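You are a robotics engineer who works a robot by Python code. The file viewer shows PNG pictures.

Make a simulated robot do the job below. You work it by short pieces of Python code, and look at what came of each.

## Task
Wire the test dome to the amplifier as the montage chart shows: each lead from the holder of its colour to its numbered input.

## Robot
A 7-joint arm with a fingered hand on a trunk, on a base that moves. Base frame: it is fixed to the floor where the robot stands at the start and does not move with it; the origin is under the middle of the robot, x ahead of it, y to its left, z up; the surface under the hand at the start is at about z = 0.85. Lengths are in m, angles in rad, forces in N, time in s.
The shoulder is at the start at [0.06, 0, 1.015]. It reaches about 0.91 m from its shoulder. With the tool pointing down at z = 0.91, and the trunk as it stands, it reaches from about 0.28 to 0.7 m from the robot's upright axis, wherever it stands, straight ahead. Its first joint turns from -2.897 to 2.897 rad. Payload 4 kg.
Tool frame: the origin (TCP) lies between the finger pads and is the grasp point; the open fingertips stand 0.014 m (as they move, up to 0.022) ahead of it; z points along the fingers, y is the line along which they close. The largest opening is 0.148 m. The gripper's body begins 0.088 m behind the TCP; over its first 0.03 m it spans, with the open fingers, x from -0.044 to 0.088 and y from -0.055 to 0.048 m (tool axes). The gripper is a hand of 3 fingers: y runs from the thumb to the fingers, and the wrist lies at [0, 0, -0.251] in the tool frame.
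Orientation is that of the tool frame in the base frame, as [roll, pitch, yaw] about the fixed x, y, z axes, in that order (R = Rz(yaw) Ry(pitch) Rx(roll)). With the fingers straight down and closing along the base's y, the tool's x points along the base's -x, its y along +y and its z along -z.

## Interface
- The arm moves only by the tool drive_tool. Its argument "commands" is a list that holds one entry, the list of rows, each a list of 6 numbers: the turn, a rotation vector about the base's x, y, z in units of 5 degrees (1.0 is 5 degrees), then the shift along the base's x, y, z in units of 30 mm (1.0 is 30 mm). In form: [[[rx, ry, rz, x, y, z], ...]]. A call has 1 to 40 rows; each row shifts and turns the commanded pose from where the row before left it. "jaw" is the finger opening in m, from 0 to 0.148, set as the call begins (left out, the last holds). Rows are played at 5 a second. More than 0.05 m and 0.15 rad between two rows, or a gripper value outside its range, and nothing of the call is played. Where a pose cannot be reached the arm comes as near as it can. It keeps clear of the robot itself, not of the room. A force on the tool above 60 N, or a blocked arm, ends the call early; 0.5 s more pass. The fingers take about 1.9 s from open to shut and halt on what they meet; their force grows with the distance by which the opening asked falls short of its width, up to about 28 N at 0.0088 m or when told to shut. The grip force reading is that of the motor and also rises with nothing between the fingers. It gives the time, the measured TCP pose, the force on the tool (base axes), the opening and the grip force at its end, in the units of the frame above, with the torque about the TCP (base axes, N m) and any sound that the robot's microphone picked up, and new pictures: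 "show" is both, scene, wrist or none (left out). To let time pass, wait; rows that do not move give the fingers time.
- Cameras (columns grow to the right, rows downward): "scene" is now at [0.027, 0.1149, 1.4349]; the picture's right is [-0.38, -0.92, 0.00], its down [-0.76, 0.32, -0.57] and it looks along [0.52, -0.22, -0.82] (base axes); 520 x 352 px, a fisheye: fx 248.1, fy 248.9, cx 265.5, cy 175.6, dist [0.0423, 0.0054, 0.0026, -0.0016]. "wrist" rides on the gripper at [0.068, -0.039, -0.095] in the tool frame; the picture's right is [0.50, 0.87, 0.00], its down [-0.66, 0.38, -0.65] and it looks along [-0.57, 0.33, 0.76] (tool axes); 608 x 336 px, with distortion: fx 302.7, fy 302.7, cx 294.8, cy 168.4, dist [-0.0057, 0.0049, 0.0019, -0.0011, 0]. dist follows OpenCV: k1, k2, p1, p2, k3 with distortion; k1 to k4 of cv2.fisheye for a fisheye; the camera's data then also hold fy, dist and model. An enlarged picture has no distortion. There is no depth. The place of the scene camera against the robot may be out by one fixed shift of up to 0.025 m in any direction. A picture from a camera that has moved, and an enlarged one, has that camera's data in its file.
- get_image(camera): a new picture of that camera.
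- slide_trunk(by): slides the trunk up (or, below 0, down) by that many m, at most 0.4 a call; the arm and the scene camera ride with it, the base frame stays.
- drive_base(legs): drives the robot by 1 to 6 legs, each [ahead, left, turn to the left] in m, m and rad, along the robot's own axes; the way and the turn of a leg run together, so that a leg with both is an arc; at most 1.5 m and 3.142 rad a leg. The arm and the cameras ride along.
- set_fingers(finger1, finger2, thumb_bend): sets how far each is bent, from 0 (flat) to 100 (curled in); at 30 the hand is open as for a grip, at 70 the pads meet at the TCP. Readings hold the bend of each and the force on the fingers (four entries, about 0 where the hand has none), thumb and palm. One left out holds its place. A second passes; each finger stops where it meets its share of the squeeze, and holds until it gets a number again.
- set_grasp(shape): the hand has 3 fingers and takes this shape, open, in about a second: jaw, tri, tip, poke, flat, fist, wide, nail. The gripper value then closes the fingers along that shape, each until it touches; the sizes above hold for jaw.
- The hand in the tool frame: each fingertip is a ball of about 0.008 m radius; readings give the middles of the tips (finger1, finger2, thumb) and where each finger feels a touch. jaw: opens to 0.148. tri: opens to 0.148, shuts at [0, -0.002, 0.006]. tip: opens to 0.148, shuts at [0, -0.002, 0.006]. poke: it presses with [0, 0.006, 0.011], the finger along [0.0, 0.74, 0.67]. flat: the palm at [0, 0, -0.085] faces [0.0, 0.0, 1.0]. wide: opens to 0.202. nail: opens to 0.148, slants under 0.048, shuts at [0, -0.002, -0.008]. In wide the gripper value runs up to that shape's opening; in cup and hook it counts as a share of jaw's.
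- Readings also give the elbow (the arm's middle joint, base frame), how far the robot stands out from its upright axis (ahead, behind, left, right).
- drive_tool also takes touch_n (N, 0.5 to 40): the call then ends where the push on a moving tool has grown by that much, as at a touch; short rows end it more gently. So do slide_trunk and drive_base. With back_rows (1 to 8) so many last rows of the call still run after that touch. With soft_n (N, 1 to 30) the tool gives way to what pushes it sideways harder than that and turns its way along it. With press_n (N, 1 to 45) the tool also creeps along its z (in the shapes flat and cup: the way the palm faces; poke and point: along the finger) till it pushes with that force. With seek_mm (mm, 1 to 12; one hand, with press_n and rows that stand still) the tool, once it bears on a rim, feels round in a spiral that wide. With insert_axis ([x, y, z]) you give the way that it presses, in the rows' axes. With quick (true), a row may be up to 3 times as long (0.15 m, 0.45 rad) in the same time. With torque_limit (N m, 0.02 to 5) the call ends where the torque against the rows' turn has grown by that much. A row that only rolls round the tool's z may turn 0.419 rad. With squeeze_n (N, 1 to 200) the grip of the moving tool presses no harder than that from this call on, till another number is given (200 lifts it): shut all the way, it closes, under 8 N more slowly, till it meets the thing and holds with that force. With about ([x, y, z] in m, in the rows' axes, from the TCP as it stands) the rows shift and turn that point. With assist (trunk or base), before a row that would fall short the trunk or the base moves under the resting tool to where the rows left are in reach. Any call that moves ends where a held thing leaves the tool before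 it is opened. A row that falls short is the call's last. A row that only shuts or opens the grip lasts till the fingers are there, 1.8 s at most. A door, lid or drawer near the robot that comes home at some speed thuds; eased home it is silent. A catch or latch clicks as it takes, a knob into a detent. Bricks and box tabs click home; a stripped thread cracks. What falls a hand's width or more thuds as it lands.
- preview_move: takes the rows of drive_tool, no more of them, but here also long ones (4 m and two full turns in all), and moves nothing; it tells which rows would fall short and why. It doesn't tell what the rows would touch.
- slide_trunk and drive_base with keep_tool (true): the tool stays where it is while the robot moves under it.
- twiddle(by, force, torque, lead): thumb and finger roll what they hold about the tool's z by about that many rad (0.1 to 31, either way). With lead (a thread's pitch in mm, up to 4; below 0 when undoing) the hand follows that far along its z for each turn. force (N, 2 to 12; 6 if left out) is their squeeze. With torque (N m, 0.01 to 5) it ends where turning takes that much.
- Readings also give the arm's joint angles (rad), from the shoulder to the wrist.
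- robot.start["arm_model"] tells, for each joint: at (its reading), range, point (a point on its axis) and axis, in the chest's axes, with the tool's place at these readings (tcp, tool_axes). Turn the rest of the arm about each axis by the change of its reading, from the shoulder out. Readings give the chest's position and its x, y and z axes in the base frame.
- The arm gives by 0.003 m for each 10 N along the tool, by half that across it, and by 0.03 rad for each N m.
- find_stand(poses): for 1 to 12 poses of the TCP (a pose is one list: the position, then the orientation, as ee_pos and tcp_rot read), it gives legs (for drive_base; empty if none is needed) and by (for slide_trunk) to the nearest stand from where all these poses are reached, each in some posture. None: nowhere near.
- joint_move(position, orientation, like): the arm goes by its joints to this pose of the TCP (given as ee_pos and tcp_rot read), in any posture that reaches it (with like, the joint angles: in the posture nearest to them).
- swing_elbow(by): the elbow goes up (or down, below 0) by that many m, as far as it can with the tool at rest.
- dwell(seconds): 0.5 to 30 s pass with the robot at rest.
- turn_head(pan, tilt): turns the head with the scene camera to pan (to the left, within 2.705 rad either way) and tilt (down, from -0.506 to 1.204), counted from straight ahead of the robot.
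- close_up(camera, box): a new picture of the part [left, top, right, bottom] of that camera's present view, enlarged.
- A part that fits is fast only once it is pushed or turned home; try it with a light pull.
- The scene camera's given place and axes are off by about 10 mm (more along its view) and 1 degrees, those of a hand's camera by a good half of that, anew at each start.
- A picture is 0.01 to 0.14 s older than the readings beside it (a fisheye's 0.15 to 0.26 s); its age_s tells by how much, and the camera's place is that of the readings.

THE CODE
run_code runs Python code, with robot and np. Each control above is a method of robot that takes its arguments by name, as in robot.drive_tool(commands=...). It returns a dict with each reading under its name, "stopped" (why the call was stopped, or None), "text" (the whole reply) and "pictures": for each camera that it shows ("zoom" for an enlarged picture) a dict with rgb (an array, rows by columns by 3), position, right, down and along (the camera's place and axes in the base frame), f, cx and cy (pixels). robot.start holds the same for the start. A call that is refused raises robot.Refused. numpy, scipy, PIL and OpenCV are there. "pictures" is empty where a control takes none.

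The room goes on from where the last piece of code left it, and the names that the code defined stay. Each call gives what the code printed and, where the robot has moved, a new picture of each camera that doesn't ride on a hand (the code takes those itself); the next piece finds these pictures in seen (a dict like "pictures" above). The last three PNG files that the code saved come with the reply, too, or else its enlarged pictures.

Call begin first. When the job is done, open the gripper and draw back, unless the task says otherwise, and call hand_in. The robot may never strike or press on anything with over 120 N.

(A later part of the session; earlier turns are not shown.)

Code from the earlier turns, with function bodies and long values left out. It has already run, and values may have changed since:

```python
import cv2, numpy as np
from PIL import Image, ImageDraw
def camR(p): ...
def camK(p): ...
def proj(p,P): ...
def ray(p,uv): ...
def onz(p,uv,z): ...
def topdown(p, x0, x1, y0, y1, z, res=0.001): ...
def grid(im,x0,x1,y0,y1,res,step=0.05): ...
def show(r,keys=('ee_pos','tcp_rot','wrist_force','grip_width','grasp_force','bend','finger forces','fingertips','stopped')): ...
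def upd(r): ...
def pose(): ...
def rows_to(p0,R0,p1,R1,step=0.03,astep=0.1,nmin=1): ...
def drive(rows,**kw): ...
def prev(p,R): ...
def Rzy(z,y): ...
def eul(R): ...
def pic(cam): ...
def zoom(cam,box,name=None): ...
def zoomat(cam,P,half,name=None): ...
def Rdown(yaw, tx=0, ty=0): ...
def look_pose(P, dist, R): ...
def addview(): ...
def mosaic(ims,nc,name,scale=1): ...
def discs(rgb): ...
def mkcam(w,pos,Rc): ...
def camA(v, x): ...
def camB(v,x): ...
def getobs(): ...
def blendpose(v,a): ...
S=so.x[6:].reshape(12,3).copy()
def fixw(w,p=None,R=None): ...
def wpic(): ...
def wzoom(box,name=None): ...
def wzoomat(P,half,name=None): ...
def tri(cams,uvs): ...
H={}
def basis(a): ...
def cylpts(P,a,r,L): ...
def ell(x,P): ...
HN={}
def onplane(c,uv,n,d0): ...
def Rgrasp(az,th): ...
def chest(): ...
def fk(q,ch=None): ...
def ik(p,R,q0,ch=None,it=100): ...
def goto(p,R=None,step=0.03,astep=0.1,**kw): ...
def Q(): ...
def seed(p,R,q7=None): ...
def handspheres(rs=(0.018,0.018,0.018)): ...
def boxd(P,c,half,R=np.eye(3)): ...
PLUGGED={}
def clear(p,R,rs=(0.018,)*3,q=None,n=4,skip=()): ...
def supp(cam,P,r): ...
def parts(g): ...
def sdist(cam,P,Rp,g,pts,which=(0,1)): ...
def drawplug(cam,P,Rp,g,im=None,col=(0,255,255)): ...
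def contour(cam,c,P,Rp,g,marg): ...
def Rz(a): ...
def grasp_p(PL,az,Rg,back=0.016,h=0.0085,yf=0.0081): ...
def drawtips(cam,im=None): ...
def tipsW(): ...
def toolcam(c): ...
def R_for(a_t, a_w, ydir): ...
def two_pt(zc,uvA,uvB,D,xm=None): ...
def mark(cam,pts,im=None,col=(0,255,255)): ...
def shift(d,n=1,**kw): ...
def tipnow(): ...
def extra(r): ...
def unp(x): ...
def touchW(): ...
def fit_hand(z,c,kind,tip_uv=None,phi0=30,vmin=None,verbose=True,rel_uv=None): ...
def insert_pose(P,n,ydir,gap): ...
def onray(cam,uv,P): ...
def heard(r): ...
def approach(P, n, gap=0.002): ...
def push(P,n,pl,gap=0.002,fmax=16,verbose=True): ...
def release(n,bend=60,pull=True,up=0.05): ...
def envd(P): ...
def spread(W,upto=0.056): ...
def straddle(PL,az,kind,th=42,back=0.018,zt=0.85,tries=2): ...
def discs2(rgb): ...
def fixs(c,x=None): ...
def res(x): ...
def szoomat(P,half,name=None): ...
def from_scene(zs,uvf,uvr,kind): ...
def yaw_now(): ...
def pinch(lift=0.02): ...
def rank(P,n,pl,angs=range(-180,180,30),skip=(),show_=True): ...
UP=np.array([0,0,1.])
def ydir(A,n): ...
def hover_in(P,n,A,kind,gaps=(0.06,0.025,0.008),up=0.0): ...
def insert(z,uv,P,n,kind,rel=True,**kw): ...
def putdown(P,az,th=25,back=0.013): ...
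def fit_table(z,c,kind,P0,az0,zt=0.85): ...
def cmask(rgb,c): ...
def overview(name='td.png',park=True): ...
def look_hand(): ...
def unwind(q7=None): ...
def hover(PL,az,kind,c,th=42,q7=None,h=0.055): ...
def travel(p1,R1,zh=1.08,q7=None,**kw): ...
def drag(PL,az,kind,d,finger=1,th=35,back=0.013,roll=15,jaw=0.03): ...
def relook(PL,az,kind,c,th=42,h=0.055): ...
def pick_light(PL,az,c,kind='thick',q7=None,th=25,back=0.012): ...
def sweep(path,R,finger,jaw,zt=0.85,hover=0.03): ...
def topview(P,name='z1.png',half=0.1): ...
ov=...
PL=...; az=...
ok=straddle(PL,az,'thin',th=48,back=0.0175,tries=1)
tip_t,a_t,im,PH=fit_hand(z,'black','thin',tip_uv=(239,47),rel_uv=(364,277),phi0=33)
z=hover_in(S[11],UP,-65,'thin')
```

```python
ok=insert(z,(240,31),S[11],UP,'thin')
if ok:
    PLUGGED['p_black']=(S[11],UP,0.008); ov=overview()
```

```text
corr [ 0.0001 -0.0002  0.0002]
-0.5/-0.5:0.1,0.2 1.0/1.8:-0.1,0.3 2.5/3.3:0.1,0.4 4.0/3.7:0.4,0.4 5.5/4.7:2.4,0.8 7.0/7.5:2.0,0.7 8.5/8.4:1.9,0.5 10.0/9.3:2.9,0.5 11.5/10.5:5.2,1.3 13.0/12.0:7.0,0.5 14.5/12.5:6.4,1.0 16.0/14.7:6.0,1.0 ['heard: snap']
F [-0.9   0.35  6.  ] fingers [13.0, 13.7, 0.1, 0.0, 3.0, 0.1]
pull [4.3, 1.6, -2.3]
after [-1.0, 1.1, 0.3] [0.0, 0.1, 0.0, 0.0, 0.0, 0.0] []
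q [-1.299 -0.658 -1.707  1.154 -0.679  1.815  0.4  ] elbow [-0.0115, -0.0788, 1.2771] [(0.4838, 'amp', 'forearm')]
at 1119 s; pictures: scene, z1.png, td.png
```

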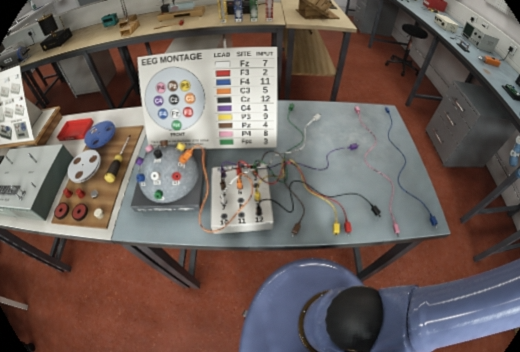

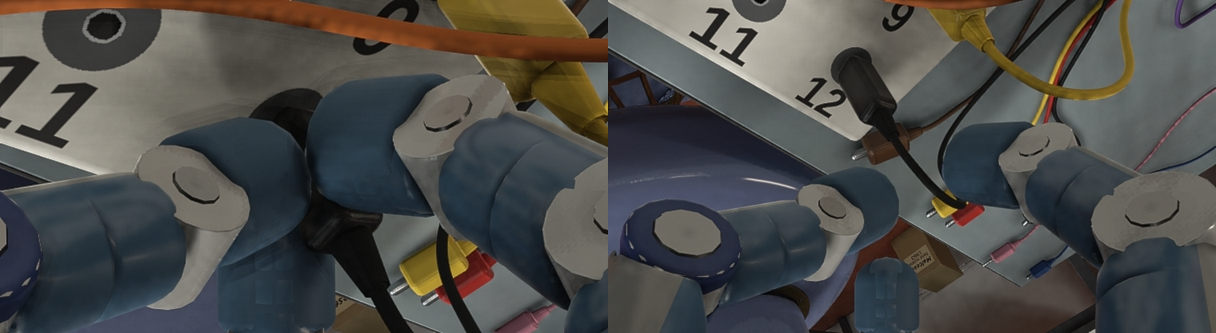

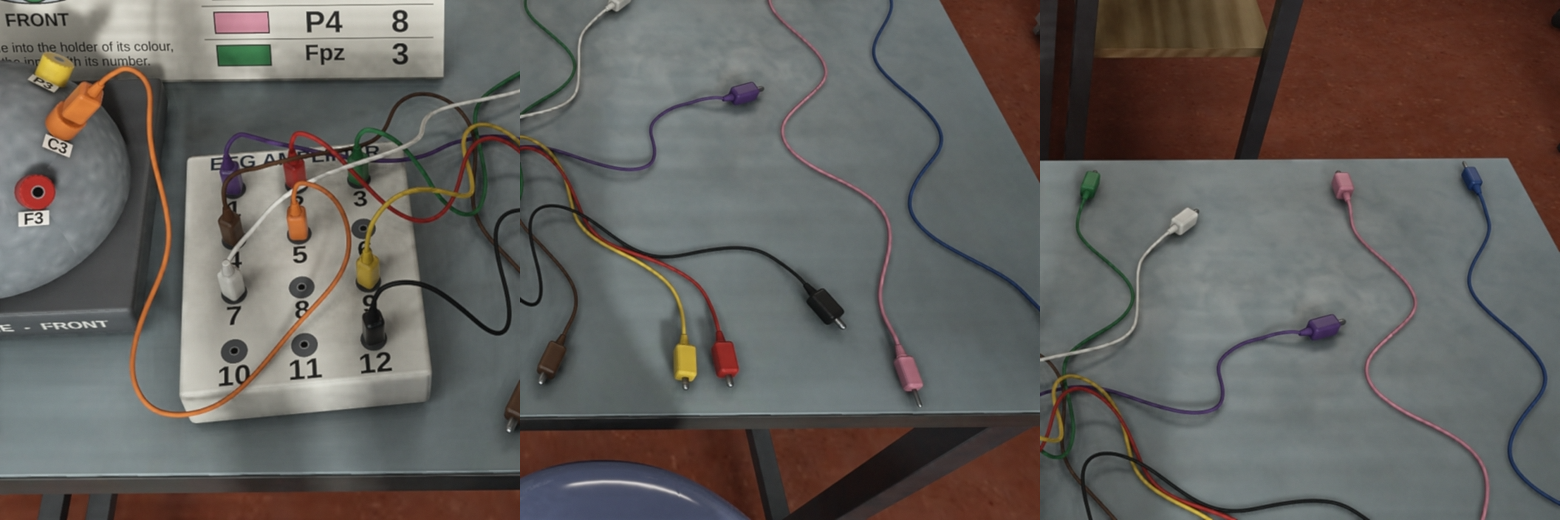

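```python
goto([0.33,-0.12,1.15],Rdown(np.radians(0))); unwind(0)
PL,az=from_scene(ov[1],(912-520,388),(900-520,350),'thin')
PL,az,z=hover(PL,az,'thin','pink',th=48)
```

```text
unwound [ 0.59   0.166 -0.086  1.326  0.007  1.649 -0.674] None
[(0.2466, 'amp', 'cam'), (0.2684, 'p_black', 'cam')]
q [ 0.466  0.555  0.049  1.738 -0.297  1.655 -0.269] elbow [0.1964, 0.0429, 1.2775] [(0.259, 'amp', 'cam')]
fit pink thin [ 0.2179 -0.0657  3.1379] inl 170 n 172 med 0.39
at 1132 s; pictures: scene, z1.png
```

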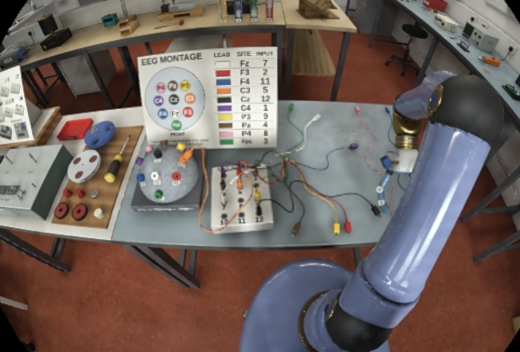

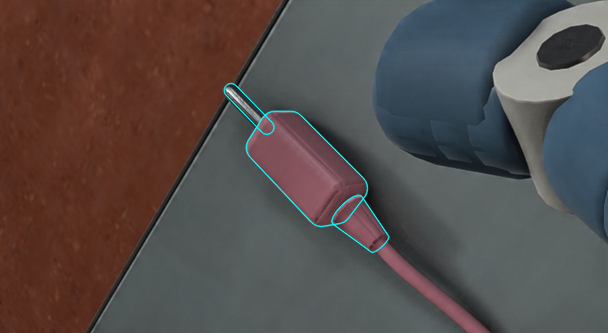

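```python
ok=straddle(PL,az,'thin',th=47,back=0.0175,tries=2)
if ok and pinch():
    p,R=pose(); goto(p+[0.04,0,0.08],step=0.015)
    goto([0.32,-0.03,1.11],Rdown(np.radians(0)),step=0.015,astep=0.08)
    goto([0.33,0.14,1.12],Rdown(np.radians(-15)),step=0.015,astep=0.1)
    r=goto([0.32,0.28,1.06],Rdown(np.radians(-15)),step=0.015,astep=0.1)
    z=look_hand()
```

```text
STOPPED stopped in row 11: the force on the tool changed by as much as was asked; the commanded pose now lies on the row's line, as far along as the tool got
[ 0.2379 -0.049   0.8593  0.2372 -0.0851  0.8591] [1.2, 0.9, 0.0, 0.1, 0.1, 0.0] [[0.2344, -0.0508, 0.8504], [0.2327, -0.0822, 0.8508], None]
STOPPED stopped in row 3: the force on the tool changed by as much as was asked; the commanded pose now lies on the row's line, as far along as the tool got
[ 0.236  -0.05    0.858   0.2357 -0.0795  0.8584] [1.5, 1.4, 0.0, 0.1, 0.0, 0.1] [[0.2344, -0.05, 0.8504], [0.2331, -0.0773, 0.8496], None]
pinch [2.8, 2.6] [[0.233, -0.0572, 0.8558], [0.2335, -0.07, 0.8568], None]
lift [1.9, 2.0] [[0.0084, 0.0069, 0.0068], [-0.0045, 0.006, 0.0068], None]
closed [11.5, 11.1, 0.0, 0.0, 3.8, 0.0] [[0.0132, 0.0045, 0.0061], [-0.0097, 0.0044, 0.0062], [0.0001, -0.0052, 0.0038]] [[0.0074, 0.0051, 0.0058], [-0.0041, 0.0034, 0.0058], [-0.0002, -0.0004, 0.0077]]
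hold [11.9, 11.8, 0.0, 0.0, 2.7, 0.0] [0.03, -0.14, 0.27]
at 1158 s; pictures: scene, z2.png, z1.png
```

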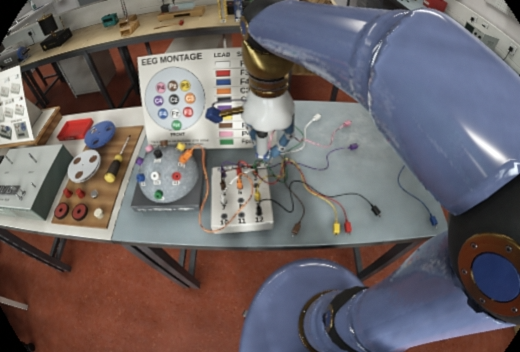

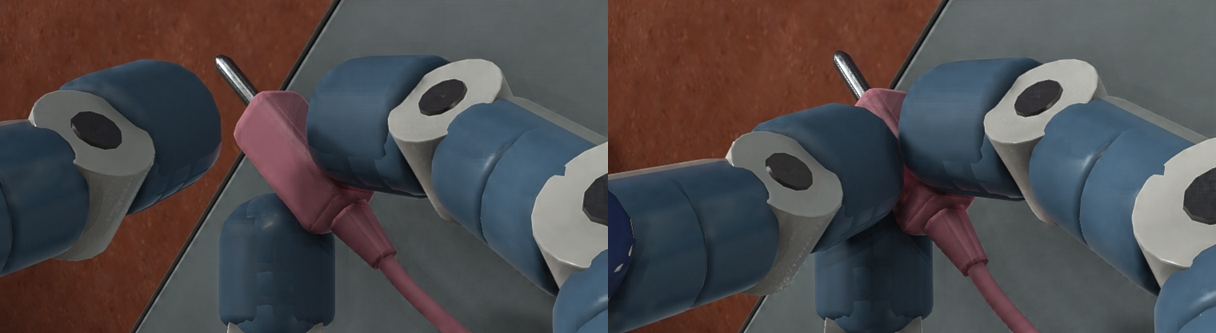

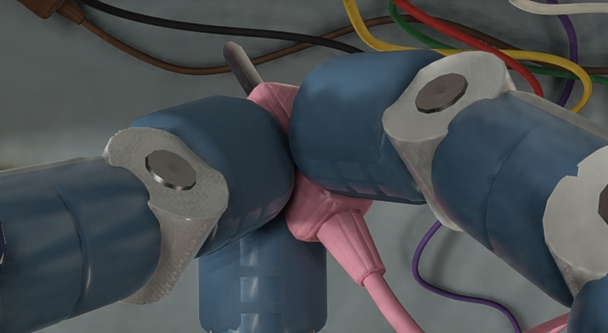

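```python
tip_t,a_t,im,PH=fit_hand(z,'pink','thin',tip_uv=(232,50),rel_uv=(372,275),phi0=33)
Image.fromarray(im).save('z2.png')
rank(S[7],UP,0.014,angs=range(-60,31,10))
```

```text
in hand: back 0.0190 side -0.0002 off 0.0037 phi 33.6 yaw 2.9 roll 1.5 n 97 med 0.86 extra [-1.2  1.9  0.4 -0.8  1.6 -1.3  1.6] tip [ 0.0031 -0.0107  0.0356] a [ 0.0505 -0.553   0.8317]
-60 ik 0.000 q [-1.   0.4 -0.   1.9 -0.5  1.2  2.3] [(-0.0012, 'p_white', 'thdip'), (0.0044, 'amp', 'thd'), (0.0078, 'p_orange', 'f1dip')]
-50 ik 0.000 q [-1.   0.3 -0.   2.  -0.6  1.1  2.2] [(0.0044, 'amp', 'thd'), (0.0051, 'p_white', 'thdip'), (0.0111, 'p_orange', 'f1d')]
-40 ik 0.000 q [-1.   0.2 -0.   2.1 -0.7  1.1  2.2] [(0.0044, 'amp', 'thd'), (0.0114, 'p_white', 'thdip'), (0.0141, 'p_orange', 'f1d')]
-30 ik 0.000 q [-1.   0.2 -0.   2.2 -0.7  1.   2.1] [(0.0044, 'amp', 'thd'), (0.0089, 'p_white', 'f1dip'), (0.0156, 'p_yellow', 'f2d')]
-20 ik 0.000 q [-1.   0.1 -0.   2.3 -0.8  0.9  2. ] [(0.0044, 'amp', 'thd'), (0.0059, 'p_white', 'f1dip'), (0.0126, 'p_yellow', 'f2dip')]
-10 ik 0.000 q [-1.   0.1 -0.   2.4 -0.9  0.8  1.9] [(0.0039, 'p_white', 'f1dip'), (0.0044, 'amp', 'thd'), (0.0093, 'p_yellow', 'f2dip')]
0 ik 0.000 q [-1.  -0.   0.   2.5 -1.   0.6  1.8] [(0.0032, 'p_white', 'f1dip'), (0.0044, 'amp', 'thd'), (0.0068, 'p_yellow', 'f2dip')]
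10 ik 0.000 q [-0.9 -0.1  0.   2.5 -1.   0.5  1.6] [(0.004, 'p_white', 'f1dip'), (0.0044, 'amp', 'thd'), (0.0053, 'p_yellow', 'f2dip')]
20 ik 0.003 q [-0.9 -0.1  0.   2.6 -1.   0.4  1.5] [(0.0044, 'amp', 'thd'), (0.005, 'p_yellow', 'f2dip'), (0.0062, 'p_white', 'f1dip')]
30 ik 0.025 q [-0.8 -0.2  0.   2.6 -0.9  0.2  1.1] [(0.0039, 'p_black', 'thm'), (0.0044, 'amp', 'thd'), (0.006, 'p_yellow', 'f2dip')]
at 1158 s; pictures: z2.png
```

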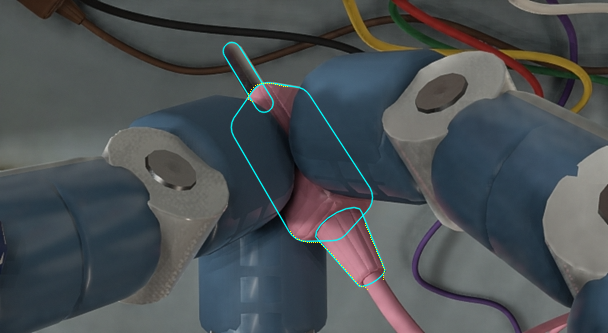

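```python
z=hover_in(S[7],UP,-38,'thin',gaps=(0.08,0.04)); w=wzoom([140,0,440,200]); a=mark(w,[S[7]+[0,0,h] for h in (0,0.01,0.02,0.03)])
z=hover_in(S[7],UP,-38,'thin',gaps=(0.025,0.008)); b=np.array(Image.open('z1.png')); mosaic([a,b],2,'z1.png')
```

```text
q [-0.126  0.227  1.011  2.063 -0.77   1.302  2.171] F [0.48, -0.07, -0.01] [12.0, 12.0, 0.0, 0.1, 2.2, 0.1]
pred [[169.0229 -76.5548]]
q [-0.185  0.305  0.969  2.107 -0.85   1.264  2.285] F [-0.28, 0.49, 0.21] [11.9, 12.1, 0.0, 0.1, 2.0, 0.0]
pred [[220.1483  32.4007]]
at 1165 s; pictures: scene, z1.png
```

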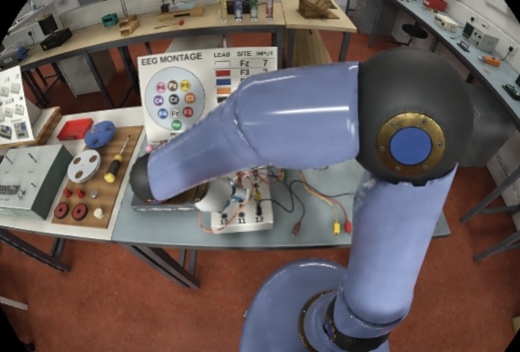

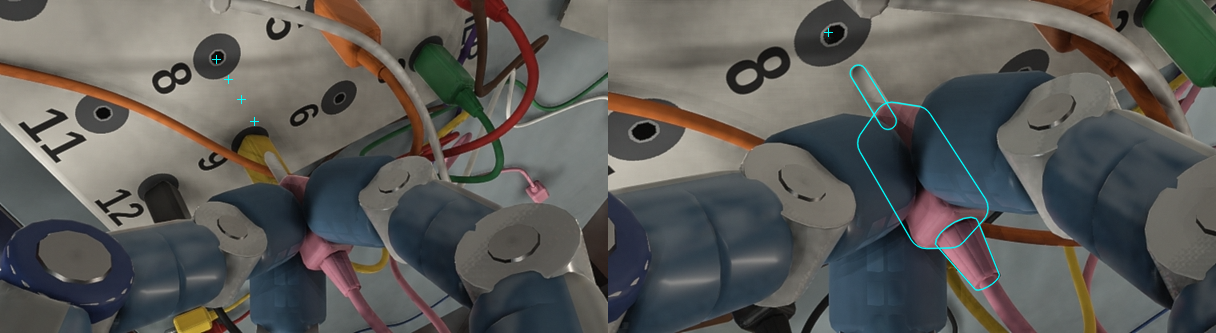

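```python
ok=insert(z,(225,35),S[7],UP,'thin')
if ok:
    PLUGGED['p_pink']=(S[7],UP,0.008); ov=overview()
```

```text
corr [ 0.0006 -0.0004  0.0007]
-0.5/0.5:0.0,0.4 1.0/1.5:0.8,0.2 2.5/3.8:0.7,1.4 4.0/3.3:1.5,0.5 5.5/6.5:3.1,1.1 7.0/7.9:1.9,1.1 8.5/8.8:3.0,1.3 10.0/9.1:4.4,1.3 11.5/11.4:6.7,1.9 13.0/11.6:7.2,0.9 14.5/14.5:5.6,1.1 16.0/15.5:6.1,1.3 ['heard: snap']
F [-0.18  1.31  6.1 ] fingers [11.0, 9.8, 0.0, 0.1, 5.5, 0.1]
pull [4.4, 1.7, 1.4, -1.0, -4.4]
after [0.1, 0.0, -0.2] [0.1, 0.0, 0.0, 0.0, 0.0, 0.1] []
q [ 0.747  0.367 -0.524  1.148  0.176  1.672 -0.18 ] elbow [0.1055, 0.0179, 1.3161] [(0.4164, 'amp', 'forearm')]
at 1196 s; pictures: scene, z1.png, td.png
```

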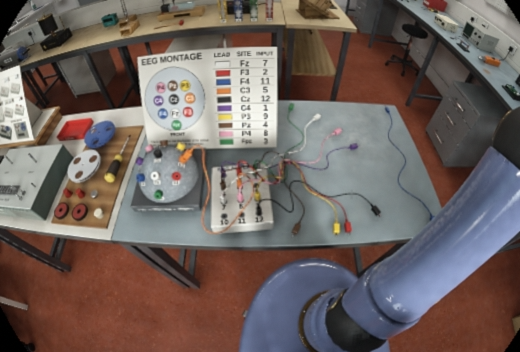

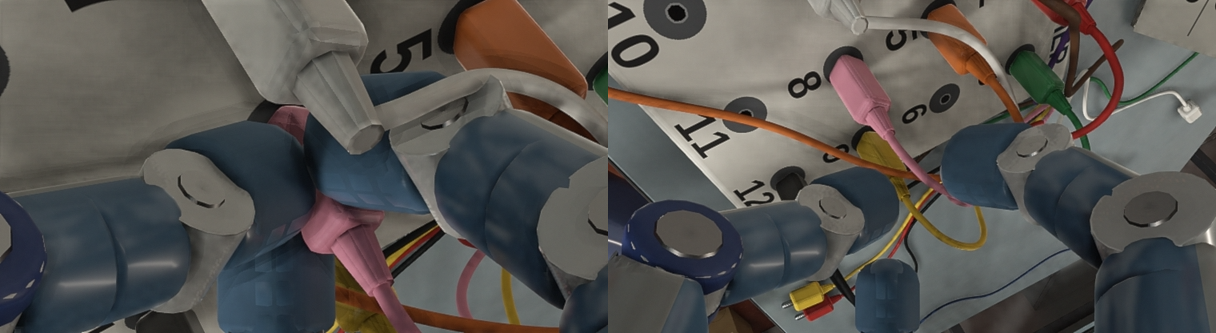

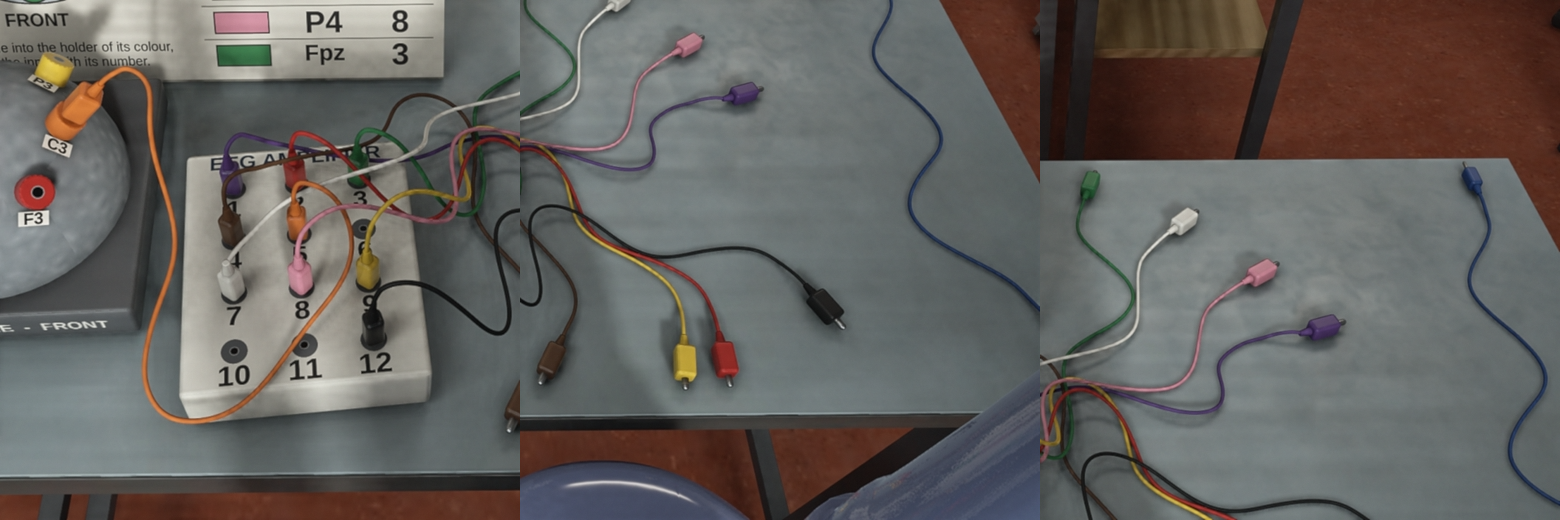

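```python
PL,az=from_scene(ov[2],(1468-1040,168),(1479-1040,193),'thin'); print(PL,np.degrees(az))
goto([0.33,-0.12,1.15],Rdown(np.radians(0))); unwind(0)
r=upd(robot.drive_base(legs=[[0,-0.14,0]])); print(r['robot x, y, heading'],r['stopped'])
PL,az,z=hover(PL,az,'thin','blue',th=48,q7=2.5)
```

```text
[ 0.7379 -0.2014  0.8559] -2.2120891524622635
[-0.0521, -0.0062, -0.004] None
[(0.3742, 'chart', 'forearm'), (0.4049, 'amp', 'forearm')]
q [ 0.307  0.731 -0.096  1.421  1.066  0.342  1.916] elbow [0.2508, -0.0883, 1.236] [(0.3897, 'chart', 'forearm')]
fit blue thin [ 0.7327 -0.2006  0.0049] inl 162 n 175 med 1.45
at 1212 s; pictures: scene, z1.png
```

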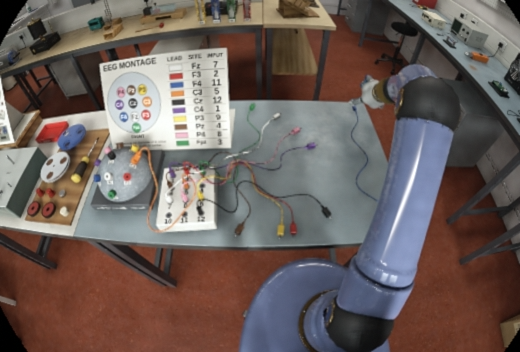

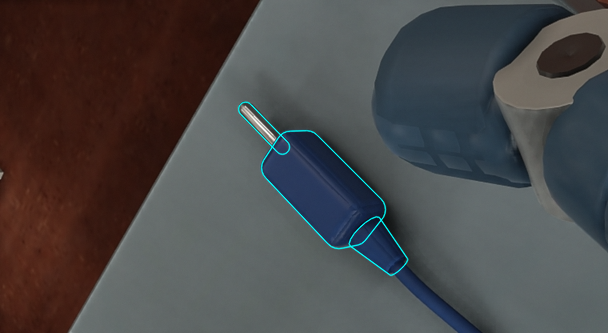

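```python
ok=straddle(PL,az,'thin',th=48,back=0.0175,tries=1)
if ok and pinch():
    p,R=pose(); goto(p+[-0.06,0,0.09],step=0.015)
    goto([0.50,-0.12,1.10],Rdown(np.radians(-175)),step=0.02,astep=0.08)
    goto([0.42,0.06,1.13],Rdown(np.radians(-130)),step=0.02,astep=0.1)
    goto([0.31,0.20,1.08],Rdown(np.radians(-80)),step=0.02,astep=0.1)
    goto([0.26,0.29,1.02],Rdown(np.radians(-45)),step=0.015,astep=0.1)
    z=look_hand()
```

```text
[ 0.7143 -0.2197  0.8586  0.714  -0.1836  0.8587] [0.1, 0.6, 0.0, 0.0, 0.1, 0.0] [None, [0.7154, -0.1832, 0.8483], None]
STOPPED stopped in row 3: the force on the tool changed by as much as was asked; the commanded pose now lies on the row's line, as far along as the tool got
[ 0.7159 -0.2173  0.8588  0.7151 -0.1849  0.8588] [0.7, 0.5, 0.1, 0.0, 0.0, 0.1] [[0.7153, -0.2183, 0.8499], [0.7141, -0.1837, 0.8493], None]
pinch [1.8, 1.8] [[0.7183, -0.2085, 0.8575], [0.7176, -0.1961, 0.8578], None]
lift [1.6, 1.5] [[0.0076, 0.0072, 0.0074], [-0.0056, 0.0075, 0.0072], None]
closed [9.5, 9.2, 0.1, 0.1, 3.8, 0.0] [[0.0128, 0.0063, 0.0059], [-0.009, 0.004, 0.0059], [0.0006, -0.0034, 0.0041]] [[0.0074, 0.0057, 0.0048], [-0.0039, 0.0042, 0.0052], [-0.0004, 0.0004, 0.007]]
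hold [11.6, 11.5, 0.0, 0.0, 2.0, 0.1] [-0.07, 0.11, -0.12]
at 1240 s; pictures: scene, z2.png, z1.png
```

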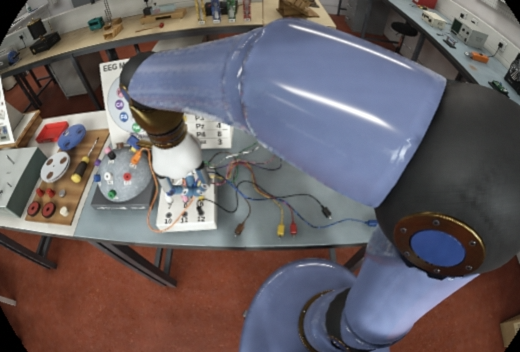

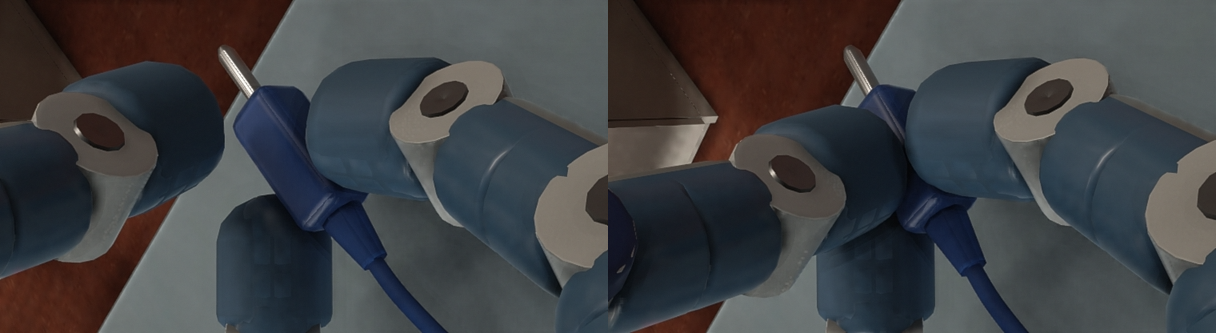

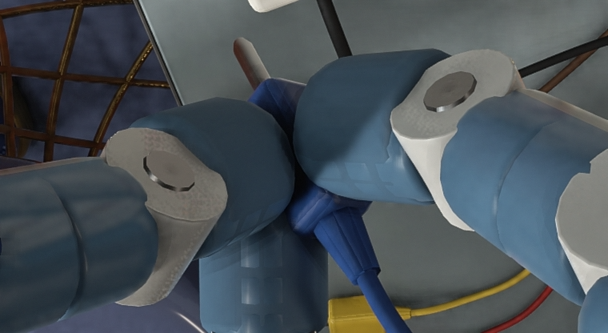

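```python
tip_t,a_t,im,PH=fit_hand(z,'blue','thin',tip_uv=(243,46),rel_uv=(365,273),phi0=32)
Image.fromarray(im).save('z2.png')
rank(S[10],UP,0.014,angs=range(-60,1,15))
P0=S[10]+[-0.018,-0.008,0]
for P_ in (P0,S[10]+[0.008,0.016,0]):
    pi_,Ri=insert_pose(P_,UP,ydir(-40,UP),0.002); print(clear(pi_,Ri,rs=(0.013,0.013,0.004),n=2))
z=hover_in(P0,UP,-40,'thin',gaps=(0.07,0.035,0.02))
w=wzoom([140,0,440,200]); Image.fromarray(mark(w,[S[10]+[0,0,h] for h in (0,0.01,0.02)])).save('z1.png')
zs=szoomat(S[10],30); Image.fromarray(mark(zs,[S[10]+[0,0,h] for h in (0,0.01,0.02)])).save('z3.png')
```

```text
in hand: back 0.0206 side -0.0004 off 0.0032 phi 29.9 yaw 4.1 roll -5.3 n 86 med 1.14 extra [-2.4  2.7 -1.4  1.2  2.5 -0.1  2.1] tip [ 0.004  -0.0089  0.0372] a [ 0.0709 -0.4967  0.865 ]
-60 ik 0.000 q [-1.2  0.6 -0.   1.5 -0.4  1.4  2.4] [(0.0065, 'amp', 'thd'), (0.0069, 'p_pink', 'f1dip'), (0.0184, 'p_white', 'f1dip')]
-45 ik 0.000 q [-1.2  0.5 -0.   1.6 -0.4  1.3  2.2] [(0.0065, 'amp', 'thd'), (0.0121, 'p_pink', 'f1d'), (0.0162, 'p_white', 'f1dip')]
-30 ik 0.000 q [-1.2  0.4 -0.   1.8 -0.5  1.2  2.1] [(0.0065, 'amp', 'thd'), (0.0157, 'p_black', 'f2d'), (0.0168, 'p_pink', 'f1d')]
-15 ik 0.000 q [-1.3  0.4 -0.   1.9 -0.6  1.   1.9] [(0.0065, 'amp', 'thd'), (0.0112, 'p_black', 'f2dip'), (0.0203, 'p_white', 'f1dip')]
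0 ik 0.000 q [-1.3  0.3 -0.   2.  -0.7  0.9  1.7] [(0.0065, 'amp', 'thd'), (0.0075, 'p_black', 'f2dip'), (0.0257, 'p_white', 'f1dip')]
[(0.0232, 'amp', 'thd'), (0.0284, 'p_black', 'f2tip')]
[(0.0148, 'p_white', 'f1d'), (0.0215, 'p_pink', 'f1tip')]
q [-1.117  0.417  0.173  1.698 -0.513  1.368  2.196] F [0.29, 0.17, 0.02] [11.6, 11.6, 0.0, 0.0, 2.1, 0.0]
pred [[220.8042 -11.1644]]
at 1246 s; pictures: scene, z2.png, z1.png, z3.png
```

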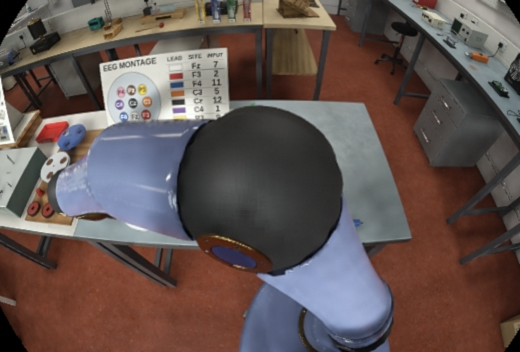

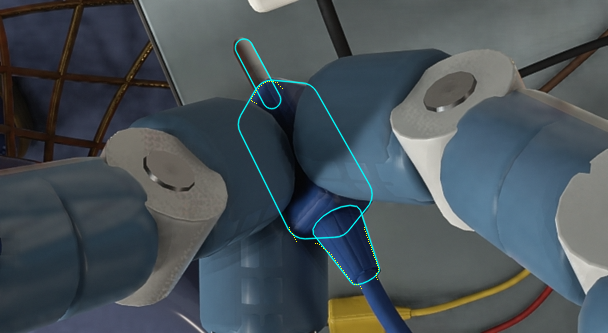

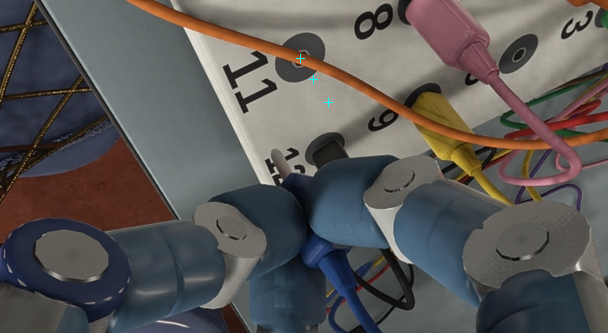

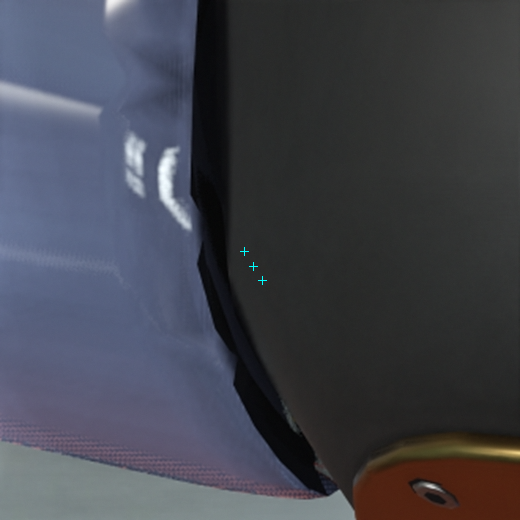

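```python
for P_,gp in ((P0,0.003),(S[10]+[-0.004,0,0],0.003),(S[10]+[0.009,0.018,0],0.003),(S[10],0.004)):
    pi_,Ri=insert_pose(P_,UP,ydir(-40,UP),gp); r=goto(pi_,Ri,step=0.004,touch_n=3); print(r['wrist_force'])
z=hover_in(S[10],UP,-40,'thin',gaps=(0.005,))
w=wzoom([140,0,440,200]); Image.fromarray(mark(w,[S[10]+[0,0,h] for h in (0,0.01,0.02)])).save('z2.png')
```

```text
[0.8, 1.1, -0.5]
[-1.0, 0.2, 0.6]
[0.1, -0.1, -0.1]
[-0.3, 0.9, -0.3]
q [-1.103  0.478  0.155  1.658 -0.527  1.342  2.182] F [0.21, 0.09, -0.02] [11.6, 11.7, 0.0, 0.0, 1.8, 0.0]
pred [[253.6974  45.1549]]
at 1253 s; pictures: scene, z1.png, z2.png
```

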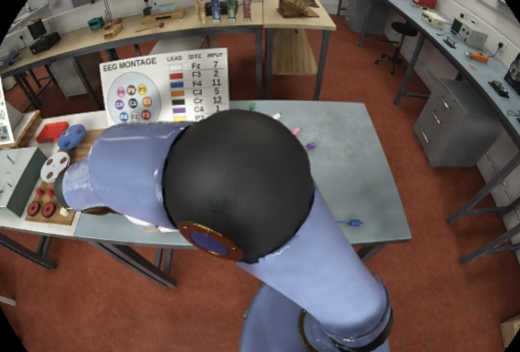

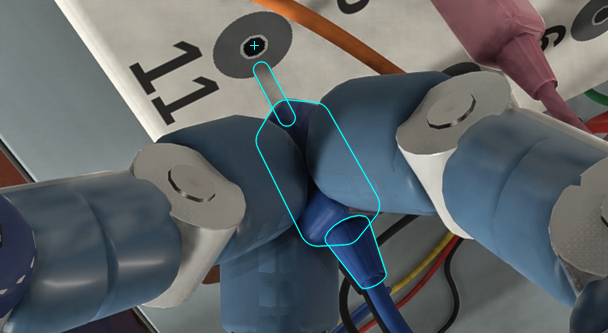

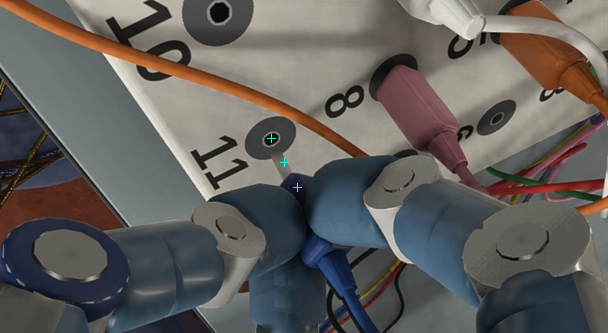

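```python
ok=insert(z,(253,46),S[10],UP,'thin')
if ok:
    PLUGGED['p_blue']=(S[10],UP,0.008)
    p,R=pose(); goto(p+[0,0,1.08-p[2]],touch_n=5,step=0.02)
    travel(np.array([0.33,-0.05,1.15]),Rdown(np.radians(-20)),zh=1.12)
    r=upd(robot.drive_base(legs=[[0,0.14,0]])); print(r['robot x, y, heading'],r['stopped'])
    ov=overview()
```

```text
corr [-0.0002 -0.0001  0.0001]
-0.5/-1.5:-0.1,0.2 1.0/0.6:-0.1,0.1 2.5/1.7:-0.2,0.4 4.0/3.1:0.2,0.4 5.5/4.2:1.2,0.4 7.0/5.7:2.9,0.4 8.5/8.2:2.0,0.2 10.0/7.9:2.8,0.5 11.5/9.1:3.9,0.6 13.0/11.1:5.3,0.5 14.5/11.0:7.6,1.5 16.0/12.6:7.3,1.4 17.5/13.8:6.6,0.8 ['heard: snap']
F [0.81 0.22 6.6 ] fingers [13.1, 12.1, 0.0, 0.0, 1.6, 0.0]
pull [4.7, 4.5, 2.1, -1.6]
after [0.6, -0.5, -0.3] [0.1, 0.0, 0.0, 0.0, 0.1, 0.0] []
q [-0.365 -0.113 -0.436  1.627 -0.052  1.616  0.276] elbow [0.0098, -0.0231, 1.3492] [(0.3738, 'chart', 'f1pip')]
[-0.0468, 0.1323, -0.002] None
q [ 0.506  0.442 -0.935  1.161  0.353  1.693 -0.302] elbow [0.1382, 0.029, 1.307] [(0.3979, 'amp', 'forearm')]
at 1296 s; pictures: scene, z1.png, td.png
```

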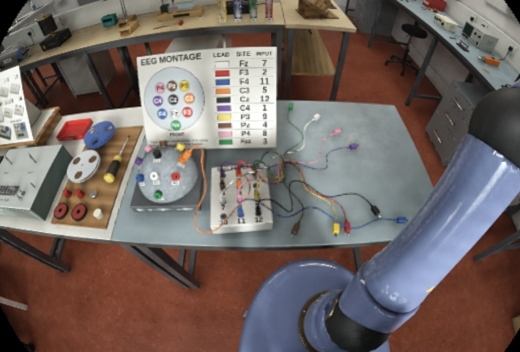

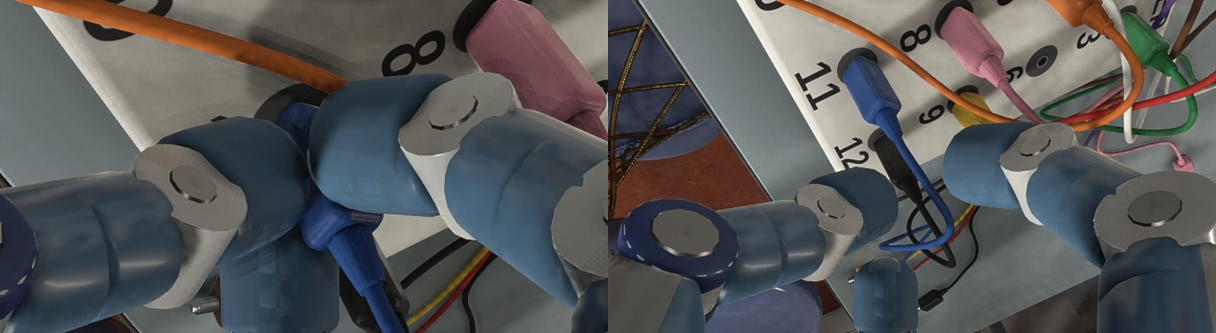

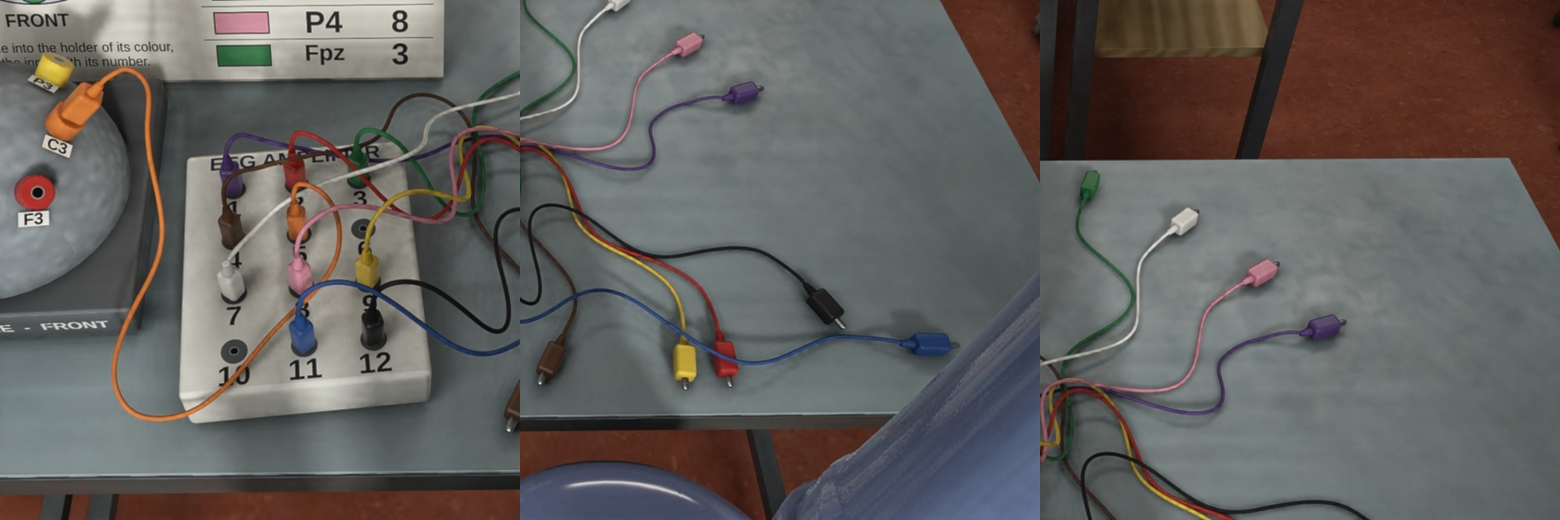

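```python
EL={'blue':from_scene(ov[1],(949-520,345),(903-520,343),'thick'),
    'pink':from_scene(ov[2],(1276-1040,266),(1243-1040,283),'thick'),
    'white':from_scene(ov[2],(1195-1040,213),(1169-1040,233),'thick'),
    'purple':from_scene(ov[2],(1338-1040,324),(1300-1040,333),'thick'),
    'green':from_scene(ov[2],(1092-1040,174),(1084-1040,202),'thick'),
    'black':from_scene(ov[1],(836-520,318),(806-520,286),'thick'),
    'red':from_scene(ov[1],(728-520,375),(720-520,335),'thick'),
    'yellow':from_scene(ov[1],(685-520,377),(684-520,335),'thick'),
    'brown':from_scene(ov[1],(546-520,371),(563-520,335),'thick')}
for c,(P_,a_) in EL.items(): print(c,P_,round(np.degrees(a_)))
goto([0.33,-0.08,1.15],Rdown(np.radians(0))); unwind(0)
r=upd(robot.drive_base(legs=[[0,0.19,0]])); print(r['robot x, y, heading'],r['stopped'])
PL,az,z=hover(*EL['blue'],'thick','blue',th=44)
```

```text
blue [ 0.2528 -0.1057  0.8575] -93
pink [0.5957 0.0225 0.8575] -58
white [0.6694 0.0869 0.8575] -46
purple [ 0.5232 -0.0178  0.8575] -74
green [0.7292 0.1825 0.8575] -14
black [ 0.2769 -0.0239  0.8575] -151
red [0.2298 0.0728 0.8575] 179
yellow [0.2286 0.106  0.8575] 171
brown [0.2344 0.212  0.8575] 152
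unwound [ 0.468  0.087 -0.12   1.417  0.005  1.639 -0.588] None
[-0.0479, 0.3264, -0.007] None
[(0.1706, 'amp', 'wrist'), (0.1801, 'p_black', 'wrist')]
q [ 0.606  0.194 -0.134  2.285 -1.363  0.562 -1.07 ] elbow [0.0903, 0.2651, 1.3354] [(0.1937, 'amp', 'forearm')]
fit blue thick [ 0.2531 -0.1025 -1.6211] inl 137 n 199 med 1.31
at 1310 s; pictures: scene, z1.png
```

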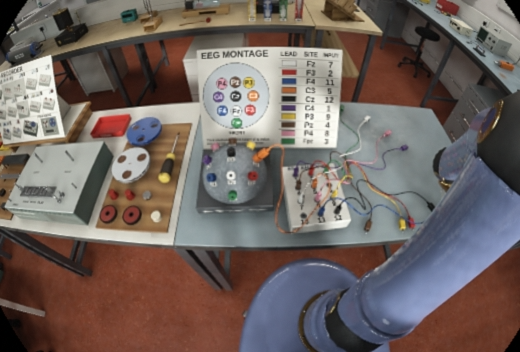

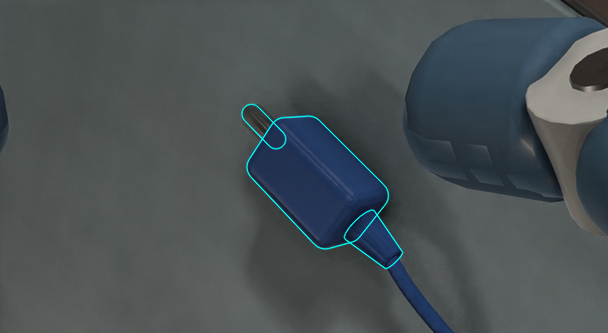

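```python
ok=straddle(PL,az,'thick',th=44,back=0.0195,tries=2)
if ok and pinch():
    p,R=pose(); goto(p+[0,0.04,0.08],step=0.015)
    goto([0.28,0.06,1.12],Rdown(np.radians(90)),step=0.02,astep=0.08)
    r=goto([0.27,0.28,1.2],Rdown(np.radians(105)),step=0.02,astep=0.1)
    r=goto([0.24,0.48,1.16],Rdown(np.radians(120)),step=0.02,astep=0.1); print(Q())
    z=look_hand()
```

```text
STOPPED stopped in row 11: the force on the tool changed by as much as was asked; the commanded pose now lies on the row's line, as far along as the tool got
[ 0.2365 -0.0786  0.8587  0.2743 -0.0816  0.8586] [0.5, 0.4, 0.0, 0.0, 0.0, 0.0] [[0.2391, -0.083, 0.8499], [0.2707, -0.0839, 0.8496], None]
STOPPED stopped in row 3: the force on the tool changed by as much as was asked; the commanded pose now lies on the row's line, as far along as the tool got
[ 0.2375 -0.0803  0.857   0.2706 -0.0818  0.8573] [0.5, 0.8, 0.0, 0.0, 0.1, 0.0] [[0.2409, -0.0844, 0.8495], [0.2671, -0.0848, 0.848], None]
pinch [2.4, 2.1] [[0.2487, -0.084, 0.8566], [0.2634, -0.0843, 0.8578], None]
lift [2.1, 2.1] [[0.0063, 0.0069, 0.007], [-0.009, 0.0066, 0.0065], None]
closed [11.6, 11.8, 0.0, 0.0, 3.2, 0.0] [[0.0107, 0.005, 0.0054], [-0.0137, 0.0068, 0.0058], [-0.0001, -0.0059, 0.0038]] [[0.0058, 0.0052, 0.005], [-0.0093, 0.0069, 0.0065], [-0.0002, -0.0011, 0.008]]
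[ 0.206 -0.302  0.574  1.717  0.164  1.677 -1.73 ]
hold [12.6, 12.5, 0.1, 0.1, 2.1, 0.0] [-0.03, 0.08, -0.19]
at 1337 s; pictures: scene, z2.png, z1.png
```

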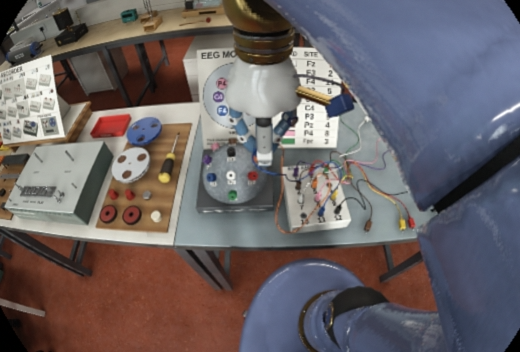

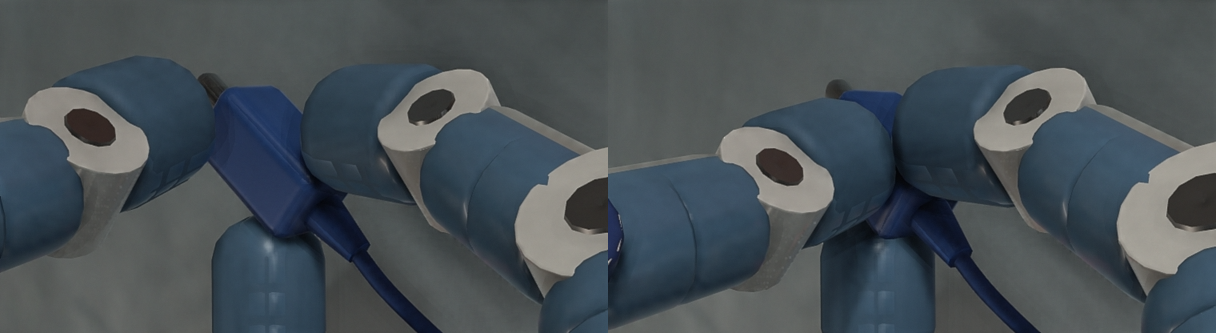

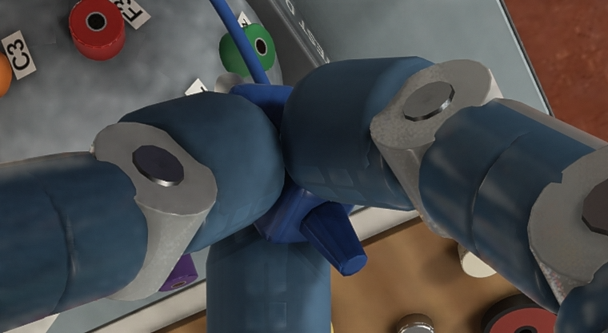

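```python
tip_t,a_t,im,PH=fit_hand(z,'blue','thick',tip_uv=(228,85),rel_uv=(351,265),phi0=33)
Image.fromarray(im).save('z2.png')
rank(H['blue'],HN['blue'],0.010,angs=range(90,211,30),skip=('h_blue',))
```

```text
in hand: back 0.0240 side -0.0002 off 0.0035 phi 30.4 yaw -3.1 roll 0.2 n 97 med 0.72 extra [-1.  -2.   0.   1.   0.1  1.  -1. ] tip [-0.0035 -0.0083  0.0367] a [-0.0546 -0.5057  0.861 ]
90 ik 0.000 q [-1.   0.   0.   2.1 -0.7  0.8 -0.3] [(0.0208, 'h_white', 'thdip'), (0.0243, 'dome', 'thtip'), (0.0408, 'h_purple', 'f2tip')]
120 ik 0.000 q [-0.9  0.2 -0.   1.9 -0.4  1.  -1. ] [(0.0243, 'dome', 'thtip'), (0.0276, 'h_white', 'thdip'), (0.0396, 'h_purple', 'f2tip')]
150 ik 0.000 q [-0.9  0.4  0.   1.6 -0.3  1.4 -1.5] [(0.0243, 'dome', 'thtip'), (0.0352, 'h_purple', 'thd'), (0.0378, 'h_white', 'thd')]
180 ik 0.000 q [-1.   0.6 -0.   1.3 -0.4  1.7 -2. ] [(0.0241, 'h_purple', 'thdip'), (0.0243, 'dome', 'thtip'), (0.0399, 'h_white', 'f1tip')]
210 ik 0.000 q [-1.   0.8 -0.   1.2 -0.5  1.9 -2.4] [(0.0216, 'h_purple', 'thdip'), (0.0244, 'dome', 'thtip'), (0.0431, 'h_white', 'f1tip')]
at 1337 s; pictures: z2.png
```

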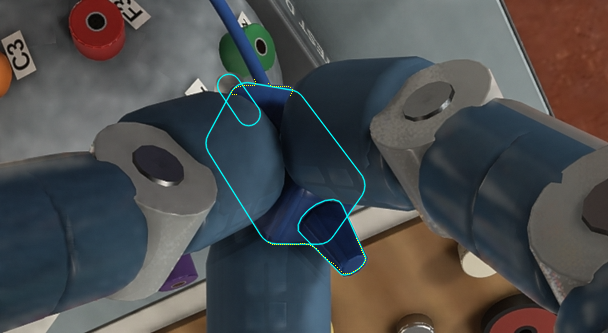

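```python
goto([0.21,0.58,1.10],Rdown(np.radians(140)),step=0.015); goto([0.22,0.60,1.0],Rdown(np.radians(150)),step=0.015)
z=hover_in(H['blue'],HN['blue'],150,'thick',gaps=(0.05,0.025,0.010))
upd(robot.turn_head(pan=0.3,tilt=0.95)); szoomat(H['blue'],45,'z2.png');
```

```text
q [-0.349  0.503  0.843  1.564 -0.613  1.545 -1.272] F [-0.23, -0.54, 0.1] [12.5, 12.5, 0.0, 0.0, 2.8, 0.1]
pred [[224.588   68.4769]]
at 1348 s; pictures: scene, z1.png, z2.png
```

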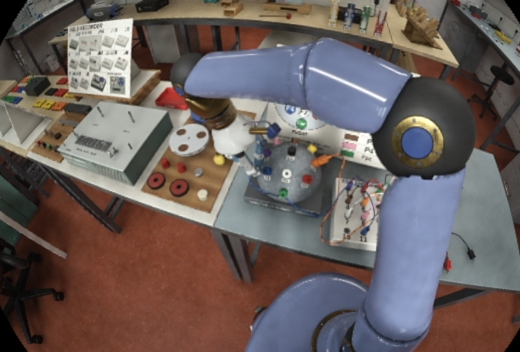

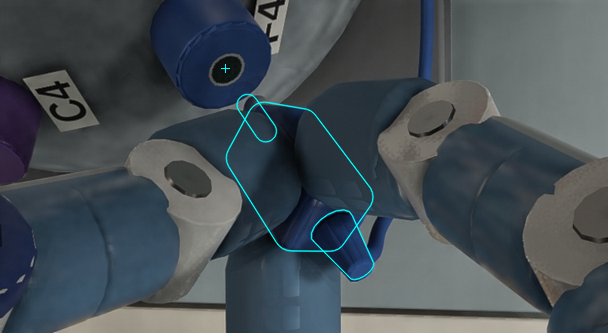

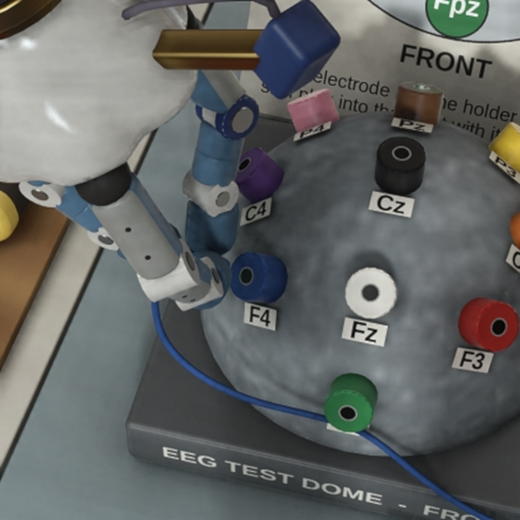

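```python
tip_t,a_t,im,PH=fit_hand(z,'blue','thick',tip_uv=(253,106),rel_uv=(361,271),phi0=30)
Image.fromarray(im).save('z2.png')
def after_dome(c):
    PLUGGED['e_'+c]=(H[c],HN[c],0.010)
    p,R=pose(); r=goto(p+[0,0,1.11-p[2]],touch_n=4,step=0.015); print(r['wrist_force'],heard(r))
ok=insert(z,(227,71),H['blue'],HN['blue'],'thick')
if ok: after_dome('blue')
```

```text
in hand: back 0.0236 side -0.0004 off 0.0031 phi 28.2 yaw -3.4 roll 0.7 n 74 med 0.68 extra [-2.2 -2.2  0.2 -0.4  0.2 -0.7 -1.2] tip [-0.0035 -0.007   0.0371] a [-0.059  -0.4715  0.8799]
corr [-0.0004  0.0005 -0.    ]
-0.5/-1.1:-0.0,0.3 1.0/0.5:0.0,0.4 2.5/2.9:0.1,1.2 4.0/4.2:1.5,1.4 5.5/3.5:2.9,0.6 7.0/5.2:3.5,1.1 8.5/6.5:5.5,0.5 10.0/6.6:6.8,0.7 11.5/9.4:6.6,1.4 13.0/11.3:6.5,0.7 14.5/10.8:6.9,0.3 ['heard: snap']
F [-3.53  3.51  4.82] fingers [13.5, 13.9, 0.1, 0.0, 1.5, 0.0]
pull [6.6, 3.3, 1.7, -0.8, -3.0]
after [0.4, -0.9, -0.3] [0.0, 0.0, 0.0, 0.1, 0.0, 0.1] []
[0.3, 0.3, -0.5] []
at 1368 s; pictures: scene, z2.png, z1.png
```

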